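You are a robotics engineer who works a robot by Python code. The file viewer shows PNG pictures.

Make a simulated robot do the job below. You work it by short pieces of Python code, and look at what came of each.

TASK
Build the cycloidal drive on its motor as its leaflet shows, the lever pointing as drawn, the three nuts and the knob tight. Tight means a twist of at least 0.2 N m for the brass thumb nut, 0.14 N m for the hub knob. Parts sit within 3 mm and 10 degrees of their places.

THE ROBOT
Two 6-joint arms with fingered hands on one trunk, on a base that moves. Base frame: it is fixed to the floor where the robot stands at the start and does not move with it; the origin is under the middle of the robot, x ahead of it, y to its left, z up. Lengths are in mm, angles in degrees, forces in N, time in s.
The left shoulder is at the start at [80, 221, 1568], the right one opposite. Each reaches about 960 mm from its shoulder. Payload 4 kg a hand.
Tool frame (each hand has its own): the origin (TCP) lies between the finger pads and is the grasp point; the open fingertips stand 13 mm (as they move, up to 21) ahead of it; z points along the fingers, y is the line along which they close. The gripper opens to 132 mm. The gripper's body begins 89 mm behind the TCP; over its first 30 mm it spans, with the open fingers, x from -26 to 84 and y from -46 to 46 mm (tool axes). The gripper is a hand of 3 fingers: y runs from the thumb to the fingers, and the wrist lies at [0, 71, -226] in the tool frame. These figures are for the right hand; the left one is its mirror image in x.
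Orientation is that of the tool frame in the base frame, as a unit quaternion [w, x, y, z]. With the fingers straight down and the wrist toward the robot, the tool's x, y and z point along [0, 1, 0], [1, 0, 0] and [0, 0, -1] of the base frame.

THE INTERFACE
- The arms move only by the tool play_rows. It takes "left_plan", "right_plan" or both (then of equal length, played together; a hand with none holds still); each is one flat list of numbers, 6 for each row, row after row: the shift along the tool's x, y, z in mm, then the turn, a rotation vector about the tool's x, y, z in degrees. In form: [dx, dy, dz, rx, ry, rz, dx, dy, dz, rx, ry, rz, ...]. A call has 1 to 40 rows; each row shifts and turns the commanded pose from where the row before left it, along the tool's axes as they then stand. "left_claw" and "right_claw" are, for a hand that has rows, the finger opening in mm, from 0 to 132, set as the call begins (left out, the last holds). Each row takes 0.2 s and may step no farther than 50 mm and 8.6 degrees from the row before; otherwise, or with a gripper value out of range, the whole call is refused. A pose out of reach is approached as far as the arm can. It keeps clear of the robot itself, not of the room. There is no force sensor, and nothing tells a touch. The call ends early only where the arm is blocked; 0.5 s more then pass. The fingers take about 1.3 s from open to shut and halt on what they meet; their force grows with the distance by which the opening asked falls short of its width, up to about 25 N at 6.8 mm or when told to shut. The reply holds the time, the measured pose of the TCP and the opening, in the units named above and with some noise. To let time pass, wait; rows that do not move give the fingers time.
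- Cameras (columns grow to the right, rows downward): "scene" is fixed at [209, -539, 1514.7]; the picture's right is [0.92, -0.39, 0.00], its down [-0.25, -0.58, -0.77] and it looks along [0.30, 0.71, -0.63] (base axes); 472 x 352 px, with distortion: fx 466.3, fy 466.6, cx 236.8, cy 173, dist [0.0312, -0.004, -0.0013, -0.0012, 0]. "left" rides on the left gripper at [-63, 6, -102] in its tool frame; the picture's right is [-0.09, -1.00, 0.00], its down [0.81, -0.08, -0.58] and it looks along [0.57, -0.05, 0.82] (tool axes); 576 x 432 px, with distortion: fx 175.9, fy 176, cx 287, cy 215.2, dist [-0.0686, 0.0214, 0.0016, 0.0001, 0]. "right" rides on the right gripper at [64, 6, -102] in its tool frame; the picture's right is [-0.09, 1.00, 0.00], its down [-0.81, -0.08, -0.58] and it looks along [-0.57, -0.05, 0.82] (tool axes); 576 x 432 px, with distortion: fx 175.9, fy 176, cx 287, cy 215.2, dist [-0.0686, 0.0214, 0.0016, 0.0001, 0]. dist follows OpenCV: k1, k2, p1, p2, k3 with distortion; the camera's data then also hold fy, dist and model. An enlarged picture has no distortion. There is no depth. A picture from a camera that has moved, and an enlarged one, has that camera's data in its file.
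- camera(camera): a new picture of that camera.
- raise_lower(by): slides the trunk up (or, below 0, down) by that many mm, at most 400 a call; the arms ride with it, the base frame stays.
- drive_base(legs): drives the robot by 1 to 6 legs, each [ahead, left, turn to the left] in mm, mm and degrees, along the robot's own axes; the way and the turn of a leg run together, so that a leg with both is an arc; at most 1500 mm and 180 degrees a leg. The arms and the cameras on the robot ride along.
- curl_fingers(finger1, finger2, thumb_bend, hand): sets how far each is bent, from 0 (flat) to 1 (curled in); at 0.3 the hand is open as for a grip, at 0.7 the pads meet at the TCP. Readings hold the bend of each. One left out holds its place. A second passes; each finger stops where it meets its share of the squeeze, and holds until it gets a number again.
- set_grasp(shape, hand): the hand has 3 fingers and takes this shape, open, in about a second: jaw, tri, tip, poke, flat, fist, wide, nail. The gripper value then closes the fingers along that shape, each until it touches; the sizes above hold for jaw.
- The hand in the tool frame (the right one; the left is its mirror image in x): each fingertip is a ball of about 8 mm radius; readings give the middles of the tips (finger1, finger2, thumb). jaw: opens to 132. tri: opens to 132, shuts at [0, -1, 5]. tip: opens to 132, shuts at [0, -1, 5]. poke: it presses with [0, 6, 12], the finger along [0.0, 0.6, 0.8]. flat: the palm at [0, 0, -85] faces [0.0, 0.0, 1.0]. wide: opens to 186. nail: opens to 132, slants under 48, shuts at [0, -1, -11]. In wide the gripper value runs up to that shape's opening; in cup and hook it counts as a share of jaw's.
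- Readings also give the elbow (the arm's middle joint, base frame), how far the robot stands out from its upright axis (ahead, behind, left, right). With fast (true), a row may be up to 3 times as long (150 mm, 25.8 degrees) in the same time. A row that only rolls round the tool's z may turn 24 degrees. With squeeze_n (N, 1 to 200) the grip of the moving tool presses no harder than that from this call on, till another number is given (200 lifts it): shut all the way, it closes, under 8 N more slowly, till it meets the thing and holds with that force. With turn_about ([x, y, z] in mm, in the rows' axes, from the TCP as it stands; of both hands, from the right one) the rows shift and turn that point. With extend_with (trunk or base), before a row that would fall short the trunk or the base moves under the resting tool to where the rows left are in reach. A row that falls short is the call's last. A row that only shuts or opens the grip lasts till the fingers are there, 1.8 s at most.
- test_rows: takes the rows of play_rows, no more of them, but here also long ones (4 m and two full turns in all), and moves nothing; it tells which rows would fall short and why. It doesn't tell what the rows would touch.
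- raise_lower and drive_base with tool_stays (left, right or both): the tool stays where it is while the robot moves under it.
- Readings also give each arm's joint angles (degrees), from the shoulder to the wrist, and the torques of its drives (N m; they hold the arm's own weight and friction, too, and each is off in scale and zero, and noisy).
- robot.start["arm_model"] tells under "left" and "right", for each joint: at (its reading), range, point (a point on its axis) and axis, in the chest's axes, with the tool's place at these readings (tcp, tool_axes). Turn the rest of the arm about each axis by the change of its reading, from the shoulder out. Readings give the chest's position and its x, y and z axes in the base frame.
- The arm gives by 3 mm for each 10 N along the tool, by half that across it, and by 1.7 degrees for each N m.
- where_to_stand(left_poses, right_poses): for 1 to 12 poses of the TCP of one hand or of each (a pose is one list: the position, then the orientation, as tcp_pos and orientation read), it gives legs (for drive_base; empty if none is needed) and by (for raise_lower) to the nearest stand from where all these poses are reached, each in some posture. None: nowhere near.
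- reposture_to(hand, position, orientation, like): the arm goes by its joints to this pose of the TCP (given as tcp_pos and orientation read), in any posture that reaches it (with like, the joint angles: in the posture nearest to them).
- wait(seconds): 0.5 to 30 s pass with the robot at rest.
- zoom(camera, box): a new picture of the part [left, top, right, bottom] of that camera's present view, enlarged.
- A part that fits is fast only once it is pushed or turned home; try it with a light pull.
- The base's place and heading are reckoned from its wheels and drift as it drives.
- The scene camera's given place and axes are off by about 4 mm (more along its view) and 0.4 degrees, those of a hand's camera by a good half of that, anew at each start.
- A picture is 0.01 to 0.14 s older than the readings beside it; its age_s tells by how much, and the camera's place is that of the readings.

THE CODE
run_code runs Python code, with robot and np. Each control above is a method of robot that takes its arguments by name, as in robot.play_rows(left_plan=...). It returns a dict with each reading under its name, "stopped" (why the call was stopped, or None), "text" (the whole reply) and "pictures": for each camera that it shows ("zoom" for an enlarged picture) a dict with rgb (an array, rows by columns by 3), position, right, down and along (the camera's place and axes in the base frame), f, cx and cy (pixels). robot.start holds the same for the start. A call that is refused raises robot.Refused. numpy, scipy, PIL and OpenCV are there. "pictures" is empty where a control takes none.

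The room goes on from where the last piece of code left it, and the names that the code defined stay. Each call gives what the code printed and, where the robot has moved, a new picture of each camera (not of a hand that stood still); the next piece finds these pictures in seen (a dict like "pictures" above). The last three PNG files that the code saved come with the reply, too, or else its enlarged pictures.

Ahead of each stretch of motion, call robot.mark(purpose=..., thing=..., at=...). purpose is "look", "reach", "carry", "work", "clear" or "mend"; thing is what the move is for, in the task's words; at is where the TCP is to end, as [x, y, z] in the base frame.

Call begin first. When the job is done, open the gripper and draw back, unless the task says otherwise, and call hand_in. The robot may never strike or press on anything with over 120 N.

Request:
begin()

```text
The code runs in /workdir/runs/start0.
t: 0.0
left_tcp_pos: [688.8, 443.3, 1045.0]
left_orientation: [0.104, 0.685, 0.686, 0.224]
left_width: 131.7
left_shape: jaw
left_bend: [0.3, 0.3, 0.3]
left_fingertips: [[-11.8, 74.3, 5.5], [12.0, 74.0, 5.1], [0.0, -75.2, 4.0]]
left_joint angles: [17.8, 35.9, 0.0, 58.8, -12.7, -104.3, -16.6]
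left_joint torques: [0.84, 14.88, -0.8, 6.34, -0.14, -0.13, -0.33]
left_elbow: [320.5, 297.3, 1290.2]
right_tcp_pos: [665.1, -152.2, 1042.7]
right_orientation: [-0.001, 0.708, 0.707, -0.001]
right_width: 131.9
right_shape: jaw
right_bend: [0.3, 0.3, 0.3]
right_fingertips: [[12.2, 73.8, 5.6], [-12.6, 73.9, 5.6], [-0.1, -75.2, 4.2]]
right_joint angles: [-5.9, 56.1, 0.0, 19.9, 4.2, -115.7, 6.3]
right_joint torques: [0.34, 23.27, 0.47, 5.04, 0.07, -0.65, 0.17]
right_elbow: [411.1, -184.6, 1391.9]
trunk travel left (down, up): [-821.0, 19.0]
robot x, y, heading: [2.8, -0.5, 0.1]
stands out: [794.0, 290.0, 466.0, 298.0]
chest position: [6.3, 0.2, 1568.2]
chest axes: [[1.0, 0.0, -0.0038], [0.0, 1.0, -0.0007], [0.0038, 0.0007, 1.0]]
at 0 s; pictures: scene, right, left
```

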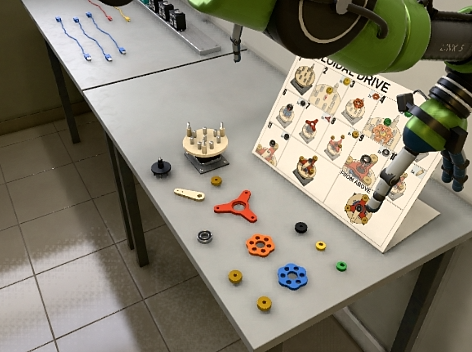

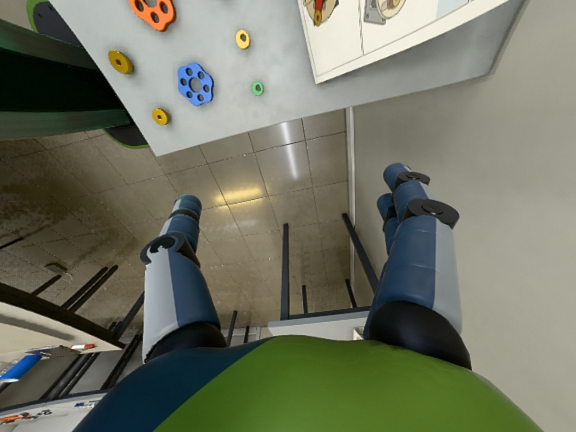

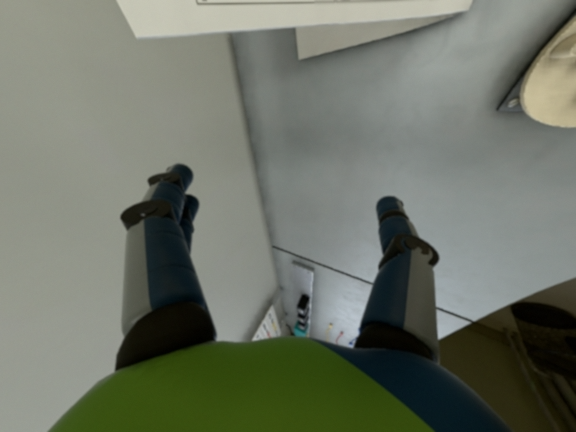

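```python
import json, cv2
from PIL import Image
print(robot.start.keys())
print(json.dumps(robot.start['arm_model']))
for k,v in robot.start['pictures'].items():
    print(k,{a:b for a,b in v.items() if a!='rgb'})
r=robot.zoom(camera='scene',box=[245,45,445,255])
print(r['text']); z=r['pictures']['zoom']; print(z['rgb'].shape, {a:b for a,b in z.items() if a!='rgb'})
```

```text
dict_keys(['stopped', 'text', 't', 'left_tcp_pos', 'left_orientation', 'left_width', 'left_shape', 'left_bend', 'left_fingertips', 'left_joint angles', 'left_joint torques', 'left_elbow', 'right_tcp_pos', 'right_orientation', 'right_width', 'right_shape', 'right_bend', 'right_fingertips', 'right_joint angles', 'right_joint torques', 'right_elbow', 'trunk travel left (down, up)', 'robot x, y, heading', 'stands out', 'chest position', 'chest axes', 'pictures', 'arm_model'])
{"left": {"at": [17.83, 35.89, 0.0, 58.83, -12.7, -104.3, -16.59], "range": [[-107.0, 107.0], [-66.0, 124.0], [0.0, 0.0], [2.0, 147.0], [-164.0, 164.0], [-115.0, 115.0], [-172.0, 172.0]], "point": [[73.6, 219.6, 104.2], [74.0, 219.7, 0.6], [137.1, 240.0, -90.3], [313.6, 296.6, -280.0], [420.5, 331.0, -308.4], [641.1, 402.0, -288.4], [625.6, 412.6, -355.8]], "axis": [[-0.0038, -0.0007, 1.0], [0.3062, -0.952, 0.0005], [0.0, 0.0, 0.0], [0.3062, -0.952, 0.0005], [-0.9484, -0.3051, -0.086], [0.3167, -0.923, -0.2185], [0.2219, -0.1518, 0.9632]], "slides": [false, false, false, false, false, false, false], "tcp": [681.2, 441.9, -518.0], "tool_axes": [[-0.0403, 0.9855, 0.1646], [0.889, -0.0399, 0.4563], [0.4562, 0.1647, -0.8745]]}, "right": {"at": [-5.87, 56.09, 0.0, 19.93, 4.17, -115.69, 6.32], "range": [[-107.0, 107.0], [-66.0, 124.0], [0.0, 0.0], [2.0, 147.0], [-164.0, 164.0], [-115.0, 115.0], [-172.0, 172.0]], "point": [[73.6, -222.0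, 103.9], [74.0, -222.0, 0.3], [167.1, -212.4, -62.1], [405.3, -187.8, -176.2], [502.1, -177.8, -239.1], [726.8, -154.7, -294.4], [682.1, -154.7, -348.3]], "axis": [[0.0038, 0.0007, -1.0], [0.1023, -0.9947, -0.0003], [0.0, 0.0, 0.0], [0.1023, -0.9947, -0.0003], [0.9662, 0.0995, -0.2379], [0.0848, -0.9939, -0.071], [-0.6383, 0.0005, -0.7698]], "slides": [false, false, false, false, false, false, false], "tcp": [657.4, -154.5, -520.4], "tool_axes": [[-0.0001, 1.0, 0.0007], [1.0, 0.0001, 0.0058], [0.0058, 0.0007, -1.0]]}}
scene {'position': array([ 209. , -539. , 1514.7]), 'right': array([ 0.9222, -0.3868,  0.    ]), 'down': array([-0.2454, -0.585 , -0.7731]), 'along': array([ 0.299 ,  0.7129, -0.6343]), 'f': 466.3, 'cx': 236.8, 'cy': 173.0, 'fy': 466.6, 'dist': array([ 0.0312, -0.004 , -0.0013, -0.0012,  0.    ]), 'model': 'radial', 'age_s': 0.044}
right {'position': array([ 670.7,  -90.3, 1145.2]), 'right': array([ 0.9956, -0.094 , -0.0031]), 'down': array([-0.075 , -0.8143,  0.5755]), 'along': array([-0.0567, -0.5726, -0.8178]), 'f': 175.9, 'cx': 287.0, 'cy': 215.2, 'fy': 176.0, 'dist': array([-0.0686,  0.0214,  0.0016,  0.0001,  0.    ]), 'model': 'radial', 'age_s': 0.039}
left {'position': array([ 651.7,  364.3, 1126.8]), 'right': array([-0.8854, -0.0516, -0.4618]), 'down': array([-0.3567,  0.7124,  0.6044]), 'along': array([ 0.2977,  0.6998, -0.6492]), 'f': 175.9, 'cx': 287.0, 'cy': 215.2, 'fy': 176.0, 'dist': array([-0.0686,  0.0214,  0.0016,  0.0001,  0.    ]), 'model': 'radial', 'age_s': 0.022}
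1.68 times; it has an f, cx and cy of its own
(351, 472, 3) {'position': array([ 209. , -539. , 1514.7]), 'right': array([ 0.9222, -0.3868,  0.    ]), 'down': array([-0.2454, -0.585 , -0.7731]), 'along': array([ 0.299 ,  0.7129, -0.6343]), 'f': 781.2, 'cx': 68.0, 'cy': 213.4, 'age_s': 0.044}
at 0 s; pictures: 002_zoom.png
```

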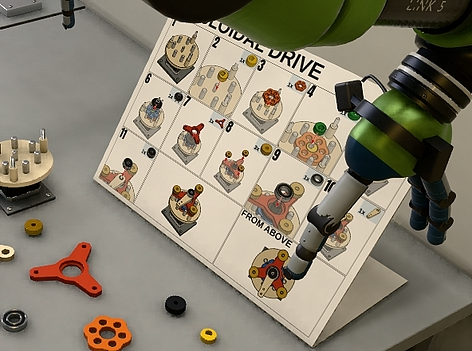

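```python
def zm(cam,box,name=None,scale=1):
    r=robot.zoom(camera=cam,box=box)
    z=r['pictures']['zoom']
    if name:
        im=Image.fromarray(z['rgb'])
        if scale!=1: im=im.resize((int(im.width*scale),int(im.height*scale)),Image.LANCZOS)
        im.save(name)
    return z
def zc(cam,cx,cy,w,name=None,scale=2):
    h=w*0.75
    return zm(cam,[cx-w/2,cy-h/2,cx+w/2,cy+h/2],name,scale)
a=zc('scene',318,82,80,'a.png')
b=zc('scene',365,112,80,'b.png')
c=zc('scene',298,125,80,'c.png')
```

```text
at 0 s; pictures: a.png, b.png, c.png
```

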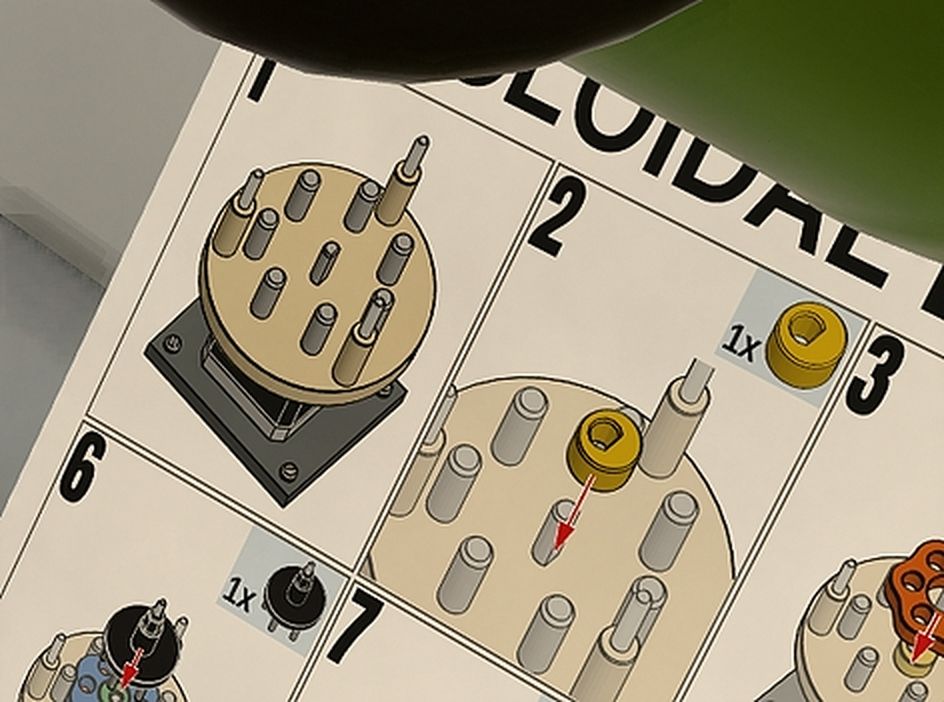

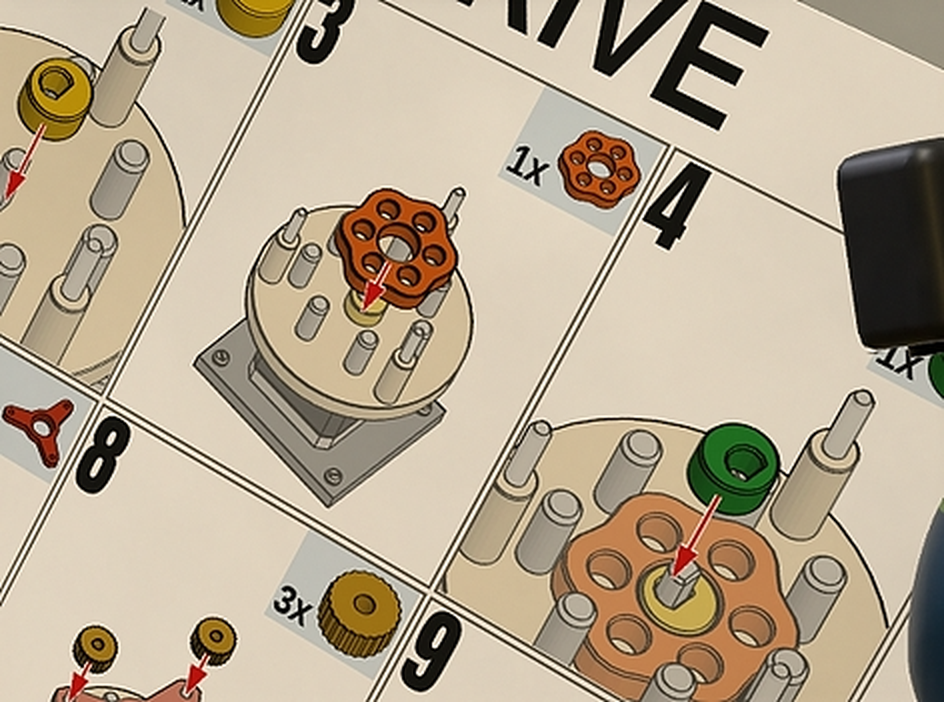

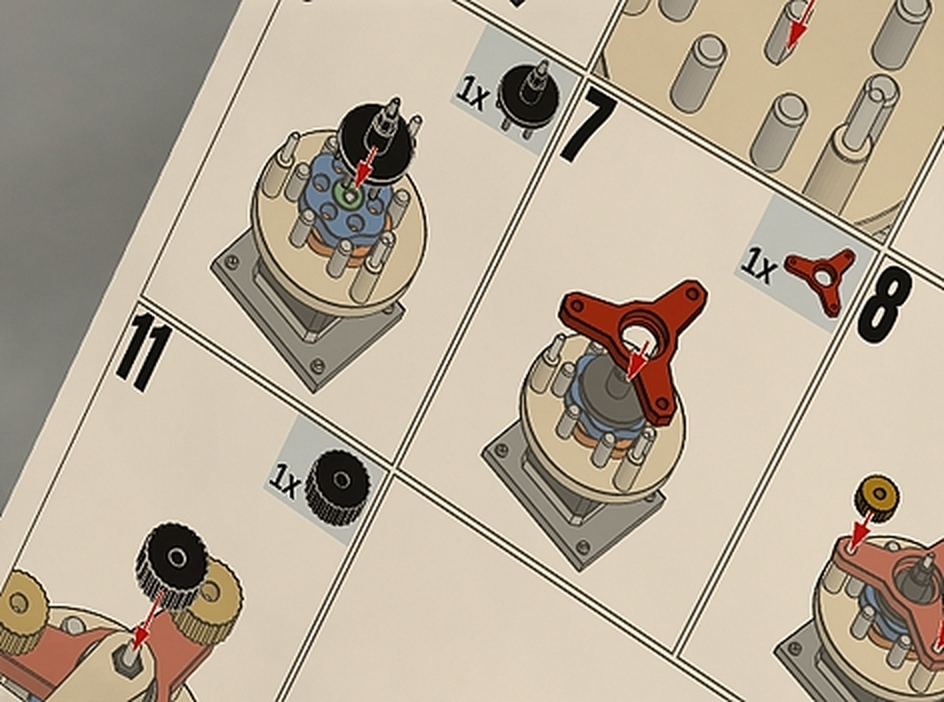

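```python
a=zc('scene',290,160,80,'a.png')
b=zc('scene',355,155,80,'b.png')
c=zc('scene',365,205,80,'c.png')
```

```text
at 0 s; pictures: a.png, b.png, c.png
```

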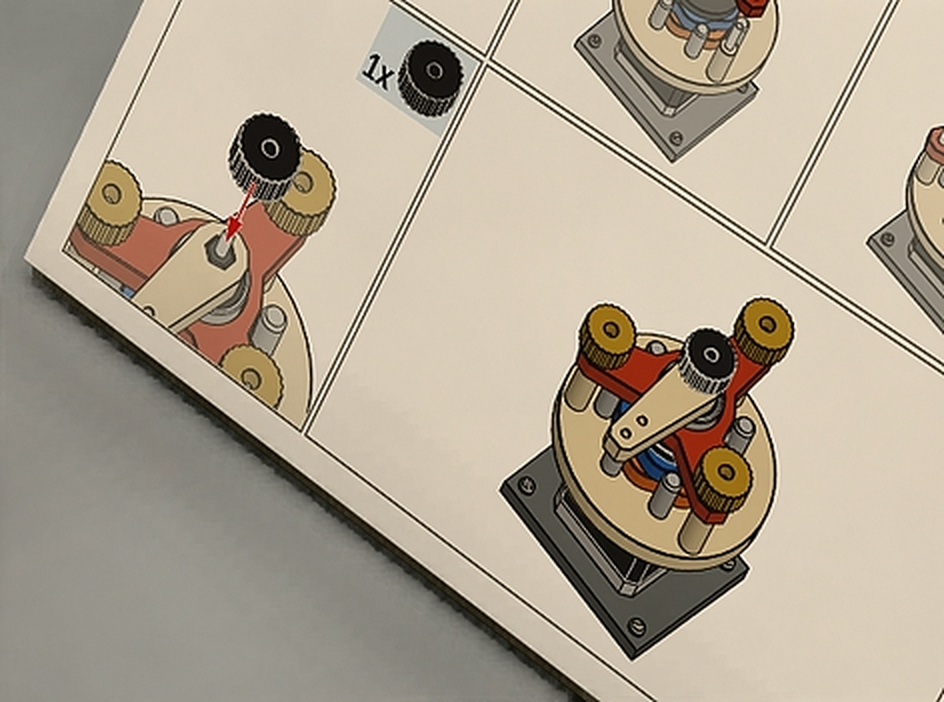

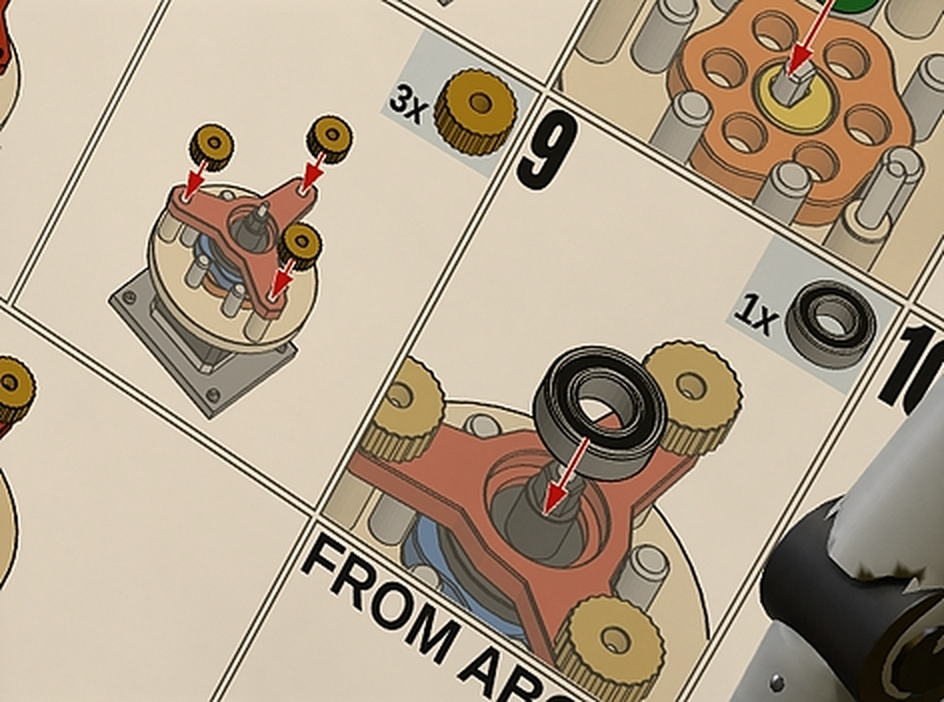

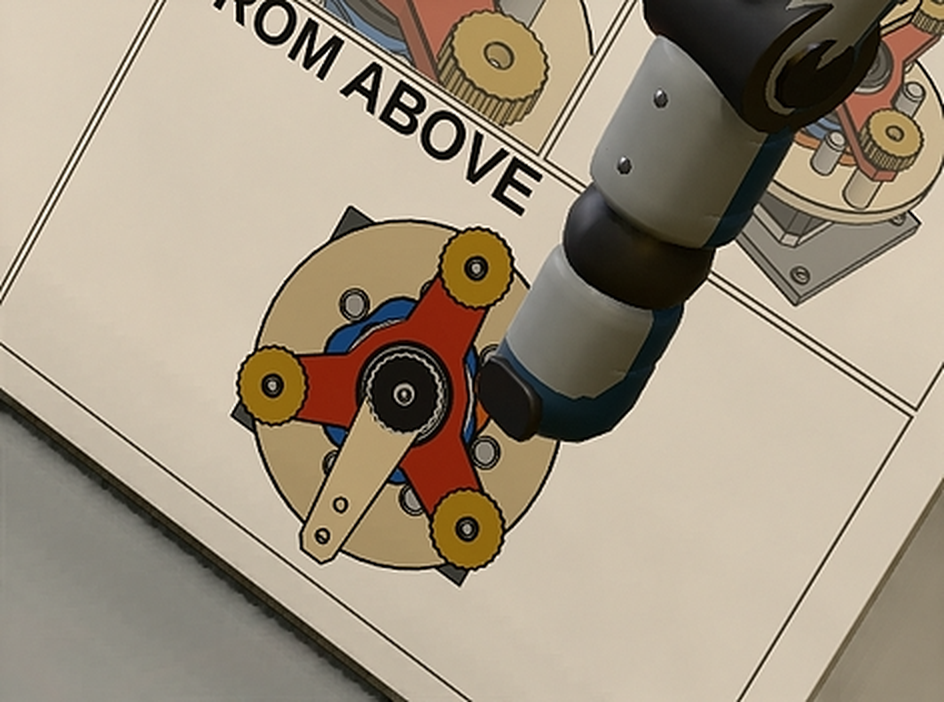

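```python
a=zc('scene',205,147,80,'a.png')
b=zc('scene',180,180,80,'b.png')
c=zc('scene',225,215,80,'c.png')
```

```text
at 0 s; pictures: a.png, b.png, c.png
```

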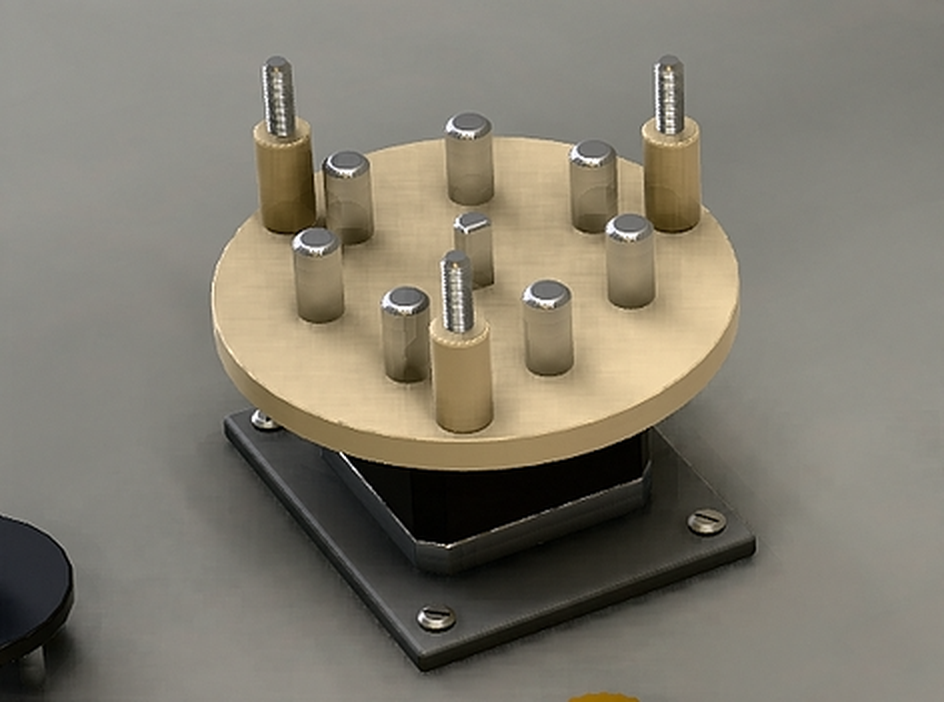

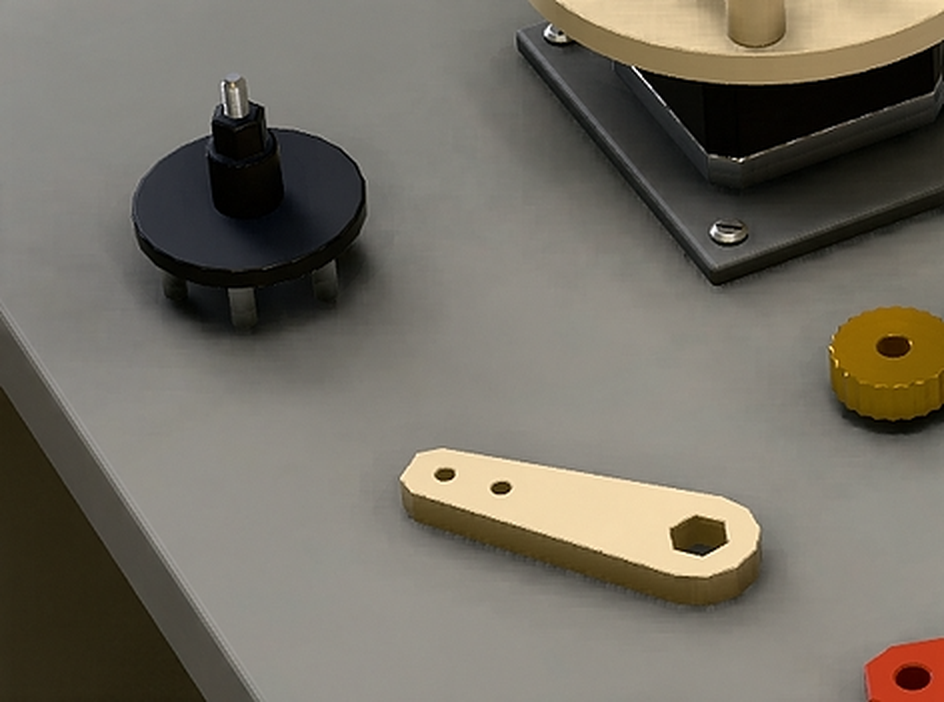

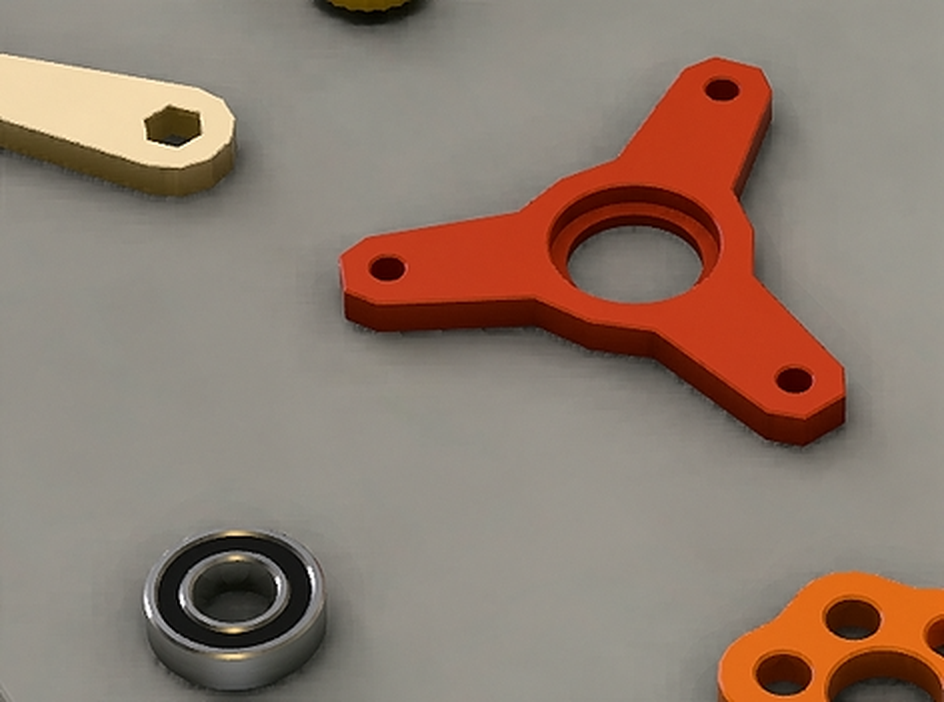

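```python
a=zc('scene',262,275,100,'a.png')
b=zc('scene',315,250,80,'b.png')
c=zc('scene',400,170,80,'c.png')
```

```text
at 0 s; pictures: a.png, b.png, c.png
```

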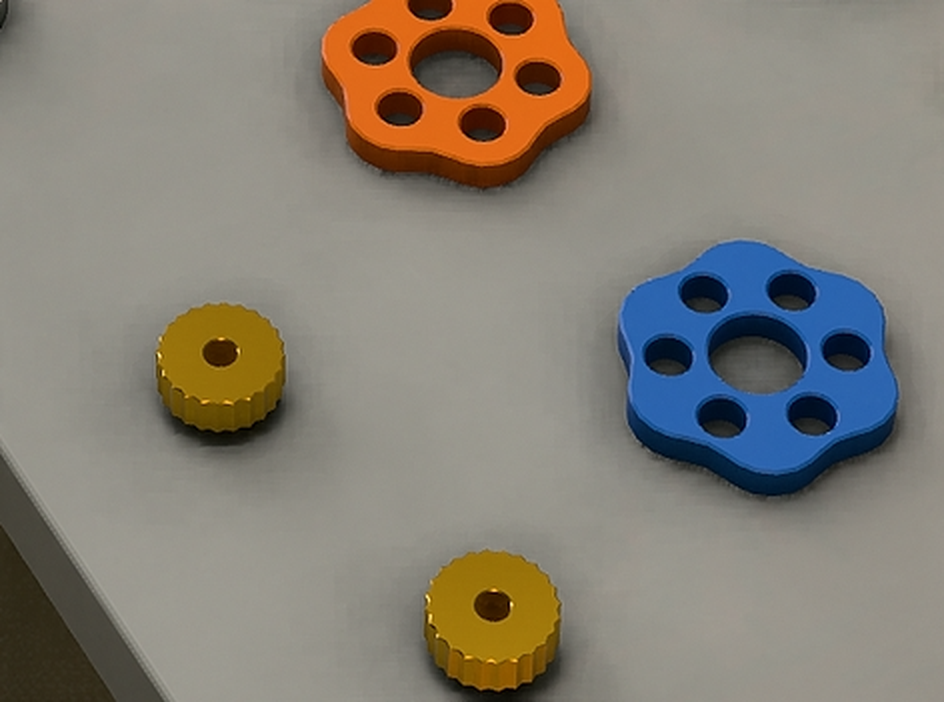

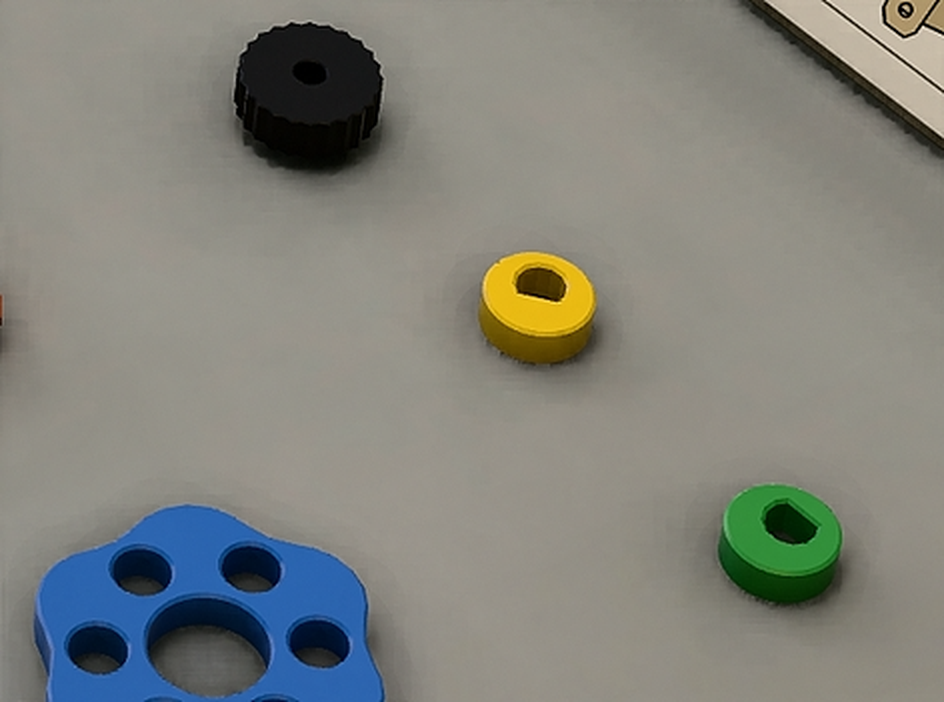

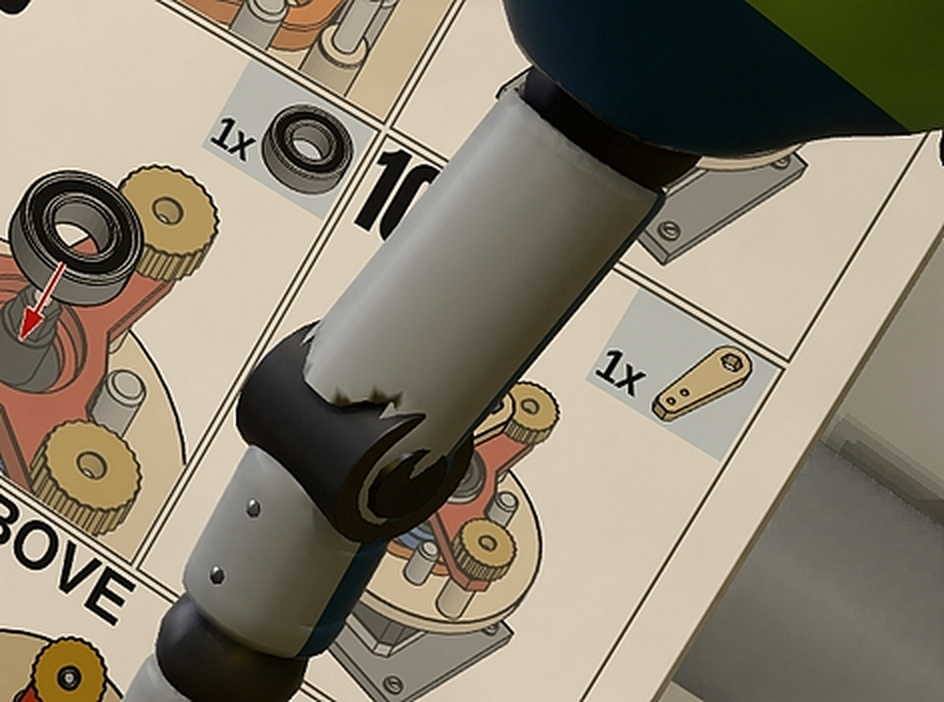

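```python
a=zc('right',235,65,100,'a.png'); print({k:v for k,v in a.items() if k!='rgb'}, a['rgb'].shape)
b=zc('right',160,85,120,'b.png'); print({k:v for k,v in b.items() if k!='rgb'})
c=zc('left',526,70,100,'c.png'); print({k:v for k,v in c.items() if k!='rgb'})
```

```text
{'position': array([ 670.7,  -90.3, 1145.2]), 'right': array([ 0.9956, -0.094 , -0.0031]), 'down': array([-0.075 , -0.8143,  0.5755]), 'along': array([-0.0567, -0.5726, -0.8178]), 'f': 914.7, 'cx': 575.0, 'cy': 1038.4, 'age_s': 0.039} (435, 576, 3)
{'position': array([ 670.7,  -90.3, 1145.2]), 'right': array([ 0.9956, -0.094 , -0.0031]), 'down': array([-0.075 , -0.8143,  0.5755]), 'along': array([-0.0567, -0.5726, -0.8178]), 'f': 773.7, 'cx': 875.2, 'cy': 819.9, 'age_s': 0.039}
{'position': array([ 651.7,  364.3, 1126.8]), 'right': array([-0.8854, -0.0516, -0.4618]), 'down': array([-0.3567,  0.7124,  0.6044]), 'along': array([ 0.2977,  0.6998, -0.6492]), 'f': 930.8, 'cx': -1004.3, 'cy': 1013.1, 'age_s': 0.022}
at 0 s; pictures: a.png, b.png, c.png
```

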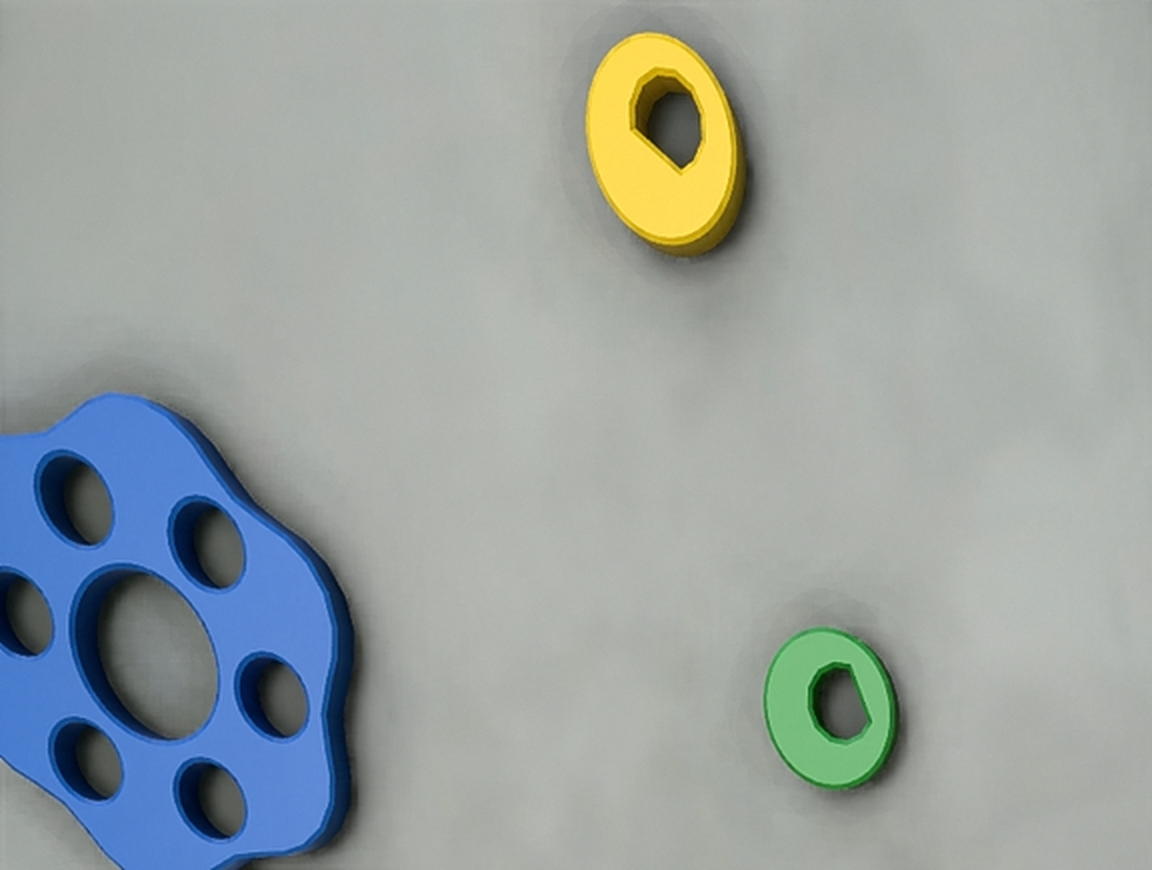

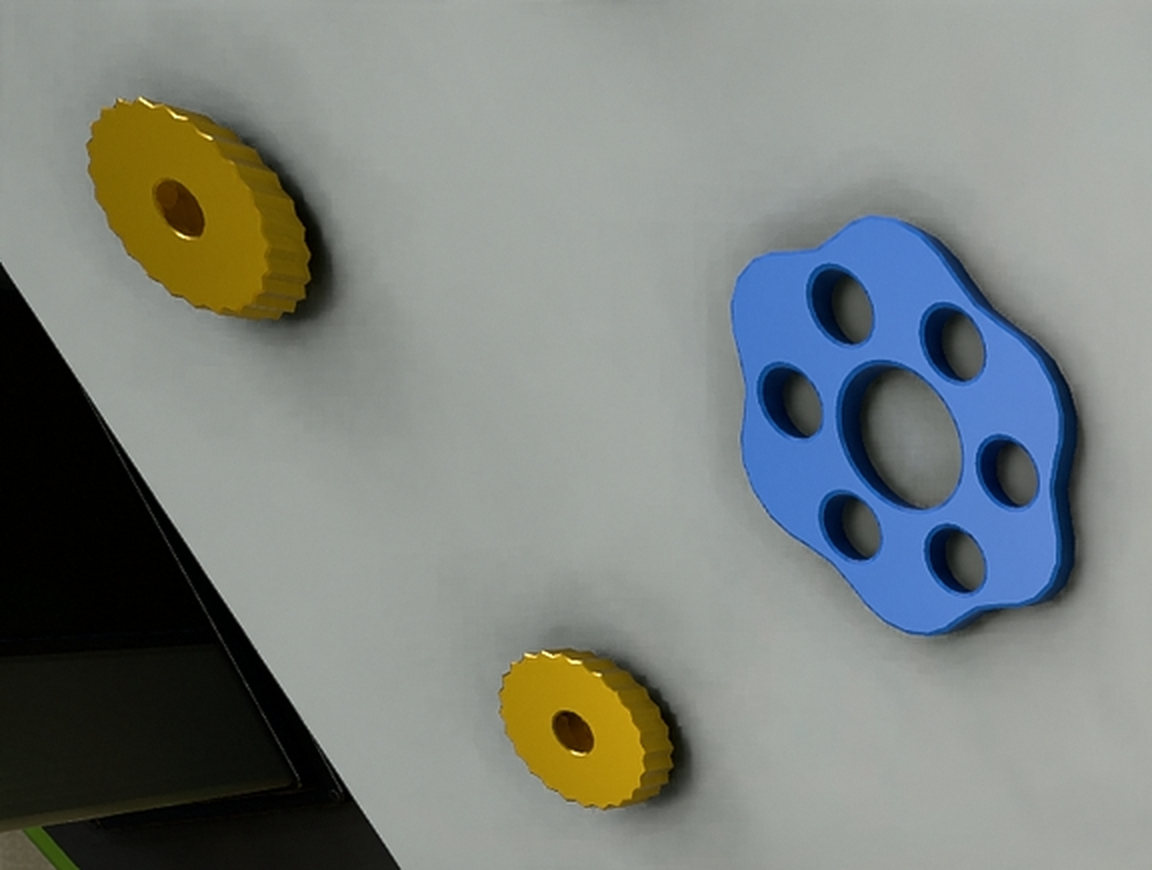

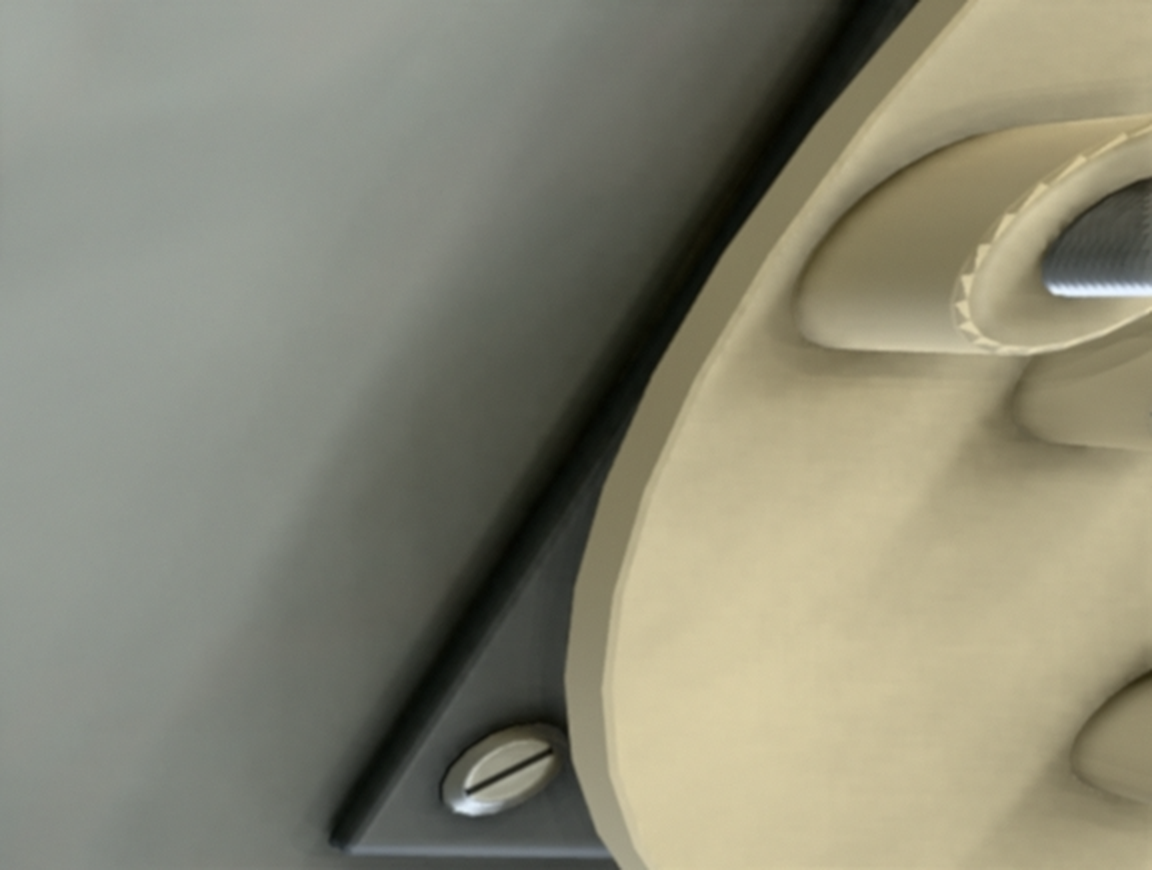

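```python
from scipy.spatial.transform import Rotation as Rot
from scipy.optimize import least_squares
np.set_printoptions(precision=2,suppress=True,linewidth=150)
def camR(z):
    M=np.array([z['right'],z['down'],z['along']],float).T
    U,_,Vt=np.linalg.svd(M); return U@Vt
def ray(z,u,v,s=1):
    if s!=1: u=(u+0.5)/s-0.5; v=(v+0.5)/s-0.5
    if 'dist' in z:
        K=np.array([[z['f'],0,z['cx']],[0,z['fy'],z['cy']],[0,0,1]])
        p=cv2.undistortPoints(np.array([[[u,v]]],float),K,np.array(z['dist']))[0,0]
    else: p=[(u-z['cx'])/z['f'],(v-z['cy'])/z['f']]
    d=camR(z)@np.array([p[0],p[1],1]); return np.array(z['position'],float),d/np.linalg.norm(d)
def onz(z,u,v,h,s=1):
    o,d=ray(z,u,v,s); return o+d*(h-o[2])/d[2]
def proj(z,P,s=1):
    P=np.atleast_2d(np.array(P,float)); Q=(P-z['position'])@camR(z)
    x=Q[:,0]/Q[:,2]; y=Q[:,1]/Q[:,2]
    if 'dist' in z:
        k1,k2,p1,p2,k3=z['dist']; r2=x*x+y*y; k=1+k1*r2+k2*r2*r2+k3*r2**3
        x,y=x*k+2*p1*x*y+p2*(r2+2*x*x), y*k+p1*(r2+2*y*y)+2*p2*x*y
        uv=np.c_[x*z['f']+z['cx'],y*z['fy']+z['cy']]
    else: uv=np.c_[x*z['f']+z['cx'],y*z['f']+z['cy']]
    return (uv+0.5)*s-0.5
def tri(rays):
    A=np.zeros((3,3));b=np.zeros(3)
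    for o,d in rays:
        M=np.eye(3)-np.outer(d,d);A+=M;b+=M@o
    P=np.linalg.solve(A,b)
    return P,[round(float(np.linalg.norm(np.cross(P-o,d))),2) for o,d in rays]
sa=zc('scene',262,275,100); sb=zc('scene',315,250,80)
ra,rb,lc=a,b,c
print('blue',tri([ray(sa,757,354,2),ray(rb,900,435,2)]))
print('nut1',tri([ray(sa,220,352,2),ray(rb,178,208,2)]))
print('nut2',tri([ray(sa,492,605,2),ray(rb,572,732,2)]))
print('yel',tri([ray(sb,538,293,2),ray(ra,662,138,2)]))
print('green',tri([ray(sb,781,528,2),ray(ra,829,708,2)]))
```

```text
blue (array([523.38, -60.4 , 802.29]), [1.02, 1.02])
nut1 (array([421.58, -22.04, 808.25]), [1.05, 1.05])
nut2 (array([446.16, -97.77, 808.38]), [0.93, 0.93])
yel (array([612.6 , -14.86, 801.64]), [0.66, 0.66])
green (array([622.81, -76.02, 802.18]), [0.51, 0.51])
at 0 s; pictures: 018_zoom.png, 019_zoom.png
```

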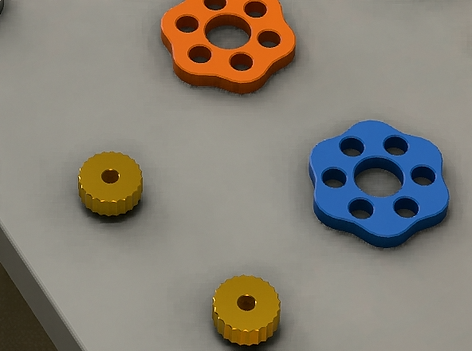

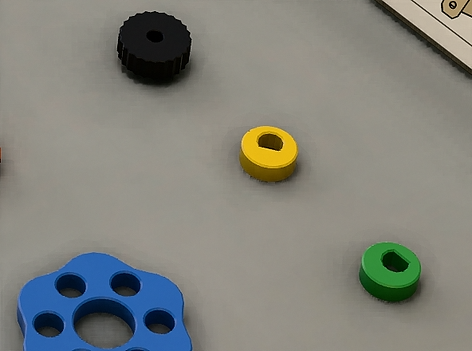

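```python
import os,glob
def ortho(z,c,h,size,name=None,ppm=None,grid=10,interp=cv2.INTER_CUBIC):
    # plan view: up = +x, left = +y
    if ppm is None: ppm=900/size
    n=int(size*ppm)
    jj,ii=np.meshgrid(np.arange(n),np.arange(n))
    X=c[0]-(ii-(n-1)/2)/ppm; Y=c[1]-(jj-(n-1)/2)/ppm
    uv=proj(z,np.c_[X.ravel(),Y.ravel(),np.full(n*n,h)]).astype(np.float32)
    im=cv2.remap(z['rgb'],uv[:,0].reshape(n,n),uv[:,1].reshape(n,n),interp)
    O=dict(im=im,c=np.array(c[:2],float),h=h,ppm=ppm,n=n)
    if name: osave(O,name,grid)
    return O
def o2w(O,u,v):
    u=np.array(u,float);v=np.array(v,float)
    return np.stack([O['c'][0]-(v-(O['n']-1)/2)/O['ppm'],O['c'][1]-(u-(O['n']-1)/2)/O['ppm']],-1)
def w2o(O,P):
    P=np.atleast_2d(P)
    return np.c_[(O['c'][1]-P[:,1])*O['ppm']+(O['n']-1)/2,(O['c'][0]-P[:,0])*O['ppm']+(O['n']-1)/2]
def osave(O,name,grid=10,pts=None,gain=1):
    im=np.clip(O['im']*float(gain),0,255).astype(np.uint8); n=O['n']; c=O['c']; s=n/O['ppm']/2
    if grid:
        for x in np.arange(np.ceil((c[0]-s)/grid)*grid,c[0]+s,grid):
            v=int(round(w2o(O,[x,0])[0,1])); cv2.line(im,(0,v),(12,v),(255,0,255),1); cv2.putText(im,'%g'%x,(14,v+4),0,0.4,(255,0,255),1)
        for y in np.arange(np.ceil((c[1]-s)/grid)*grid,c[1]+s,grid):
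            u=int(round(w2o(O,[0,y])[0,0])); cv2.line(im,(u,0),(u,12),(255,0,255),1); cv2.putText(im,'%g'%y,(u-12,24),0,0.4,(255,0,255),1)
    if pts is not None:
        for u,v in w2o(O,pts): cv2.circle(im,(int(round(u)),int(round(v))),1,(255,0,0),-1)
    Image.fromarray(im).save(name)
def zat(cam,P,w,ref=None,name=None,scale=2):
    ref=ref or (seen[cam] if cam in seen else robot.start['pictures'][cam])
    u,v=proj(ref,P)[0]
    H,W=ref['rgb'].shape[:2]
    u=np.clip(u,w/2,W-w/2); v=np.clip(v,w*.375,H-w*.375)
    return zc(cam,float(u),float(v),w,name,scale)
S0=robot.start['pictures']['scene']; R0=robot.start['pictures']['right']
for n,(u,v,h) in dict(orange=(260,243,802),spider=(239,207,802),lever=(198,196,802),hub=(161,165,818),nut3=(216,180,808),bearing=(205,236,802),knob=(301,226,808),motor=(205,144,850)).items():
    print(n,onz(S0,u,v,h))
Z={}
Z['blue']=zat('scene',[523,-60,802],78,S0); Z['orange']=zat('scene',onz(S0,260,243,802),78,S0); Z['spider']=zat('scene',onz(S0,237,207,802),78,S0)
ortho(Z['blue'],[523.4,-60.4],802,90,'a.png')
ortho(Z['orange'],onz(S0,260,243,802),802,90,'b.png')
ortho(Z['spider'],onz(S0,239,207,802),802,140,'c.png');
```

```text
orange [501.65  36.53 802.  ]
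spider [503.59 150.76 802.  ]
lever [431.81 220.13 802.  ]
hub [381.19 342.29 818.  ]
nut3 [487.11 250.24 808.  ]
bearing [404.92  98.08 802.  ]
knob [598.58  41.52 808.  ]
motor [494.01 340.27 850.  ]
at 0 s; pictures: a.png, b.png, c.png
```

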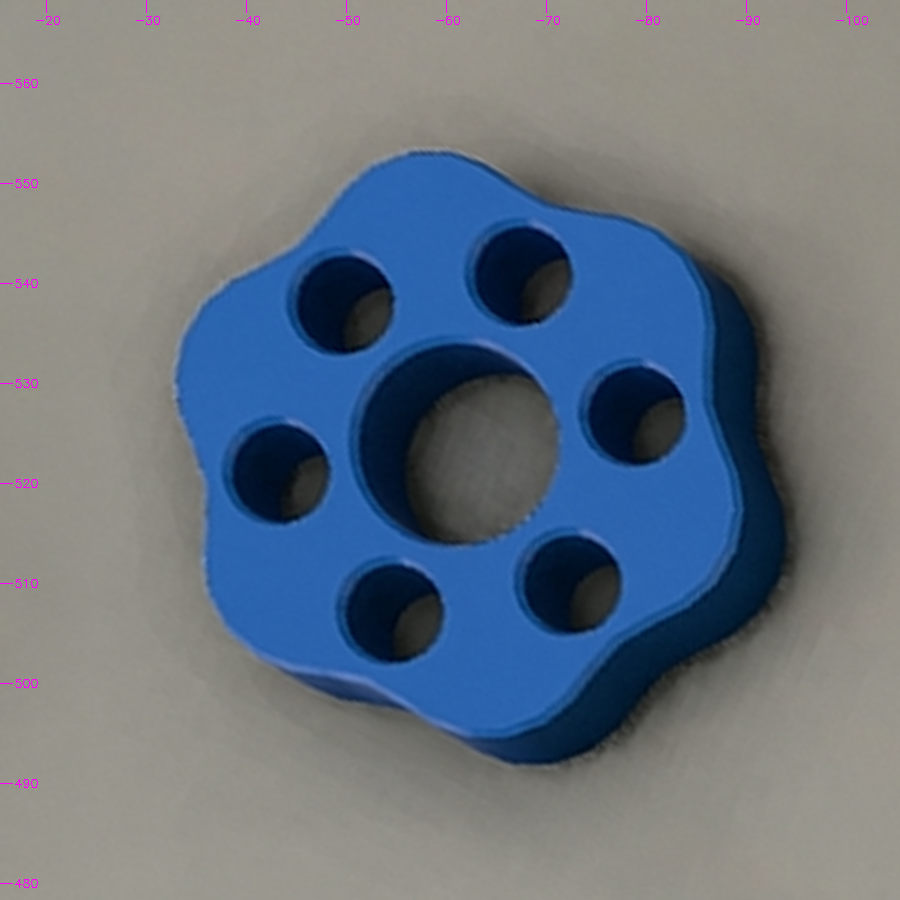

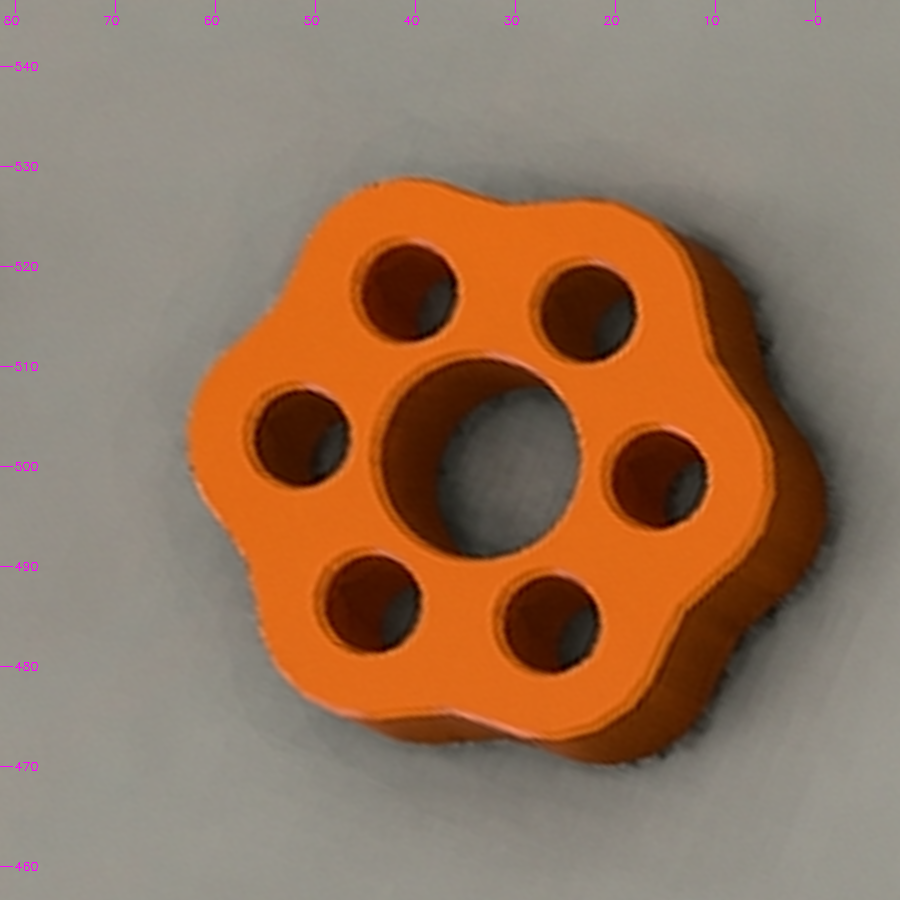

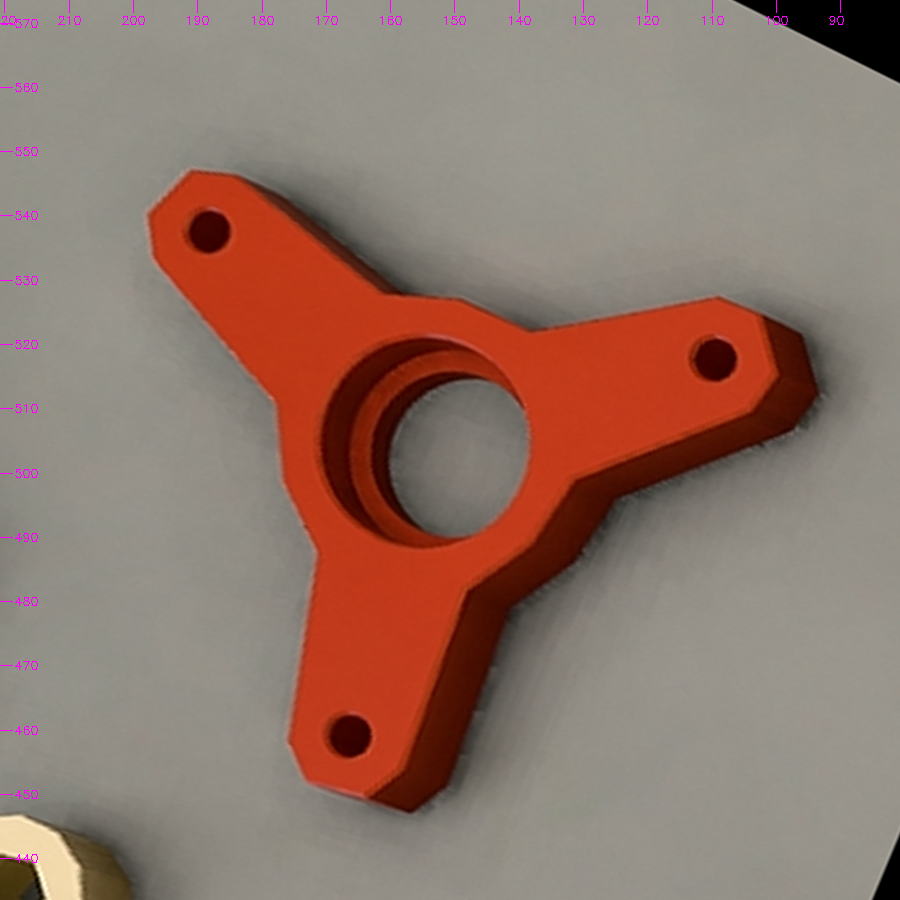

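```python
Z['motor']=zc('scene',205,147,80)
zM=Z['motor']
for uv in [(225,437),(423,670),(755,556)]: print(onz(zM,*uv,794,2))
studs=[(277,62),(668,62),(456,257)]
posts=[(283,130),(671,127),(461,335)]
pins=[(468,122),(592,150),(629,223),(547,291),(405,297),(316,238),(346,160)]
for h in (850,860,870,880,890):
    P=np.array([onz(zM,*uv,h,2) for uv in studs]);c=P.mean(0)
    print(h,'studs',c,np.linalg.norm(P-c,axis=1),np.degrees(np.arctan2(*(P-c)[:,1::-1].T)))
    P=np.array([onz(zM,*uv,h,2) for uv in posts]);c=P.mean(0)
    print(h,'posts',c,np.linalg.norm(P-c,axis=1))
    P=np.array([onz(zM,*uv,h,2) for uv in pins]);c=P.mean(0)
    print(h,'pins',c,np.linalg.norm(P-c,axis=1),np.degrees(np.arctan2(*(P-c)[:,1::-1].T)))
    print(h,'shaft',onz(zM,473,219,h,2))
ortho(zM,[494,340],845,140,'a.png');
Z['hub']=zat('scene',[381,342,818],78,S0);Z['lever']=zat('scene',[432,220,802],78,S0)
ortho(Z['hub'],[381,342],815,100,'b.png');ortho(Z['lever'],[432,220],802,100,'c.png');
```

```text
[453.03 392.58 794.  ]
[466.38 300.23 794.  ]
[544.1  308.92 794.  ]
850 studs [517.04 407.33 850.  ] [49.96 49.7  49.69] [ 127.42    7.24 -112.41]
850 posts [508.93 381.69 850.  ] [49.06 49.3  50.77]
850 pins [506.97 376.21 850.  ] [33.82 33.7  33.88 34.05 33.83 33.98 34.  ] [  71.71   20.03  -30.6   -82.4  -134.06  174.63  123.13]
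850 shaft [506.12 373.17 850.  ]
860 studs [512.41 393.09 860.  ] [49.21 48.96 48.95] [ 127.42    7.24 -112.41]
860 posts [504.42 367.84 860.  ] [48.32 48.55 50.01]
860 pins [502.49 362.44 860.  ] [33.31 33.2  33.37 33.53 33.32 33.47 33.49] [  71.71   20.03  -30.6   -82.4  -134.06  174.63  123.13]
860 shaft [501.65 359.44 860.  ]
870 studs [507.77 378.86 870.  ] [48.46 48.21 48.2 ] [ 127.42    7.24 -112.41]
870 posts [499.9  353.99 870.  ] [47.58 47.81 49.25]
870 pins [498.01 348.68 870.  ] [32.8  32.69 32.86 33.02 32.82 32.96 32.97] [  71.71   20.03  -30.6   -82.4  -134.06  174.63  123.13]
870 shaft [497.18 345.72 870.  ]
880 studs [503.14 364.62 880.  ] [47.71 47.46 47.45] [ 127.42    7.24 -112.41]
880 posts [495.39 340.14 880.  ] [46.84 47.07 48.48]
880 pins [493.53 334.91 880.  ] [32.29 32.18 32.35 32.51 32.31 32.45 32.46] [  71.71   20.03  -30.6   -82.4  -134.06  174.63  123.13]
880 shaft [492.71 332.   880.  ]
890 studs [498.5  350.38 890.  ] [46.96 46.71 46.7 ] [ 127.42    7.24 -112.41]
890 posts [490.88 326.29 890.  ] [46.11 46.33 47.72]
890 pins [489.04 321.14 890.  ] [31.79 31.67 31.84 32.   31.8  31.94 31.95] [  71.71   20.03  -30.6   -82.4  -134.06  174.63  123.13]
890 shaft [488.24 318.27 890.  ]
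at 0 s; pictures: a.png, b.png, c.png
```

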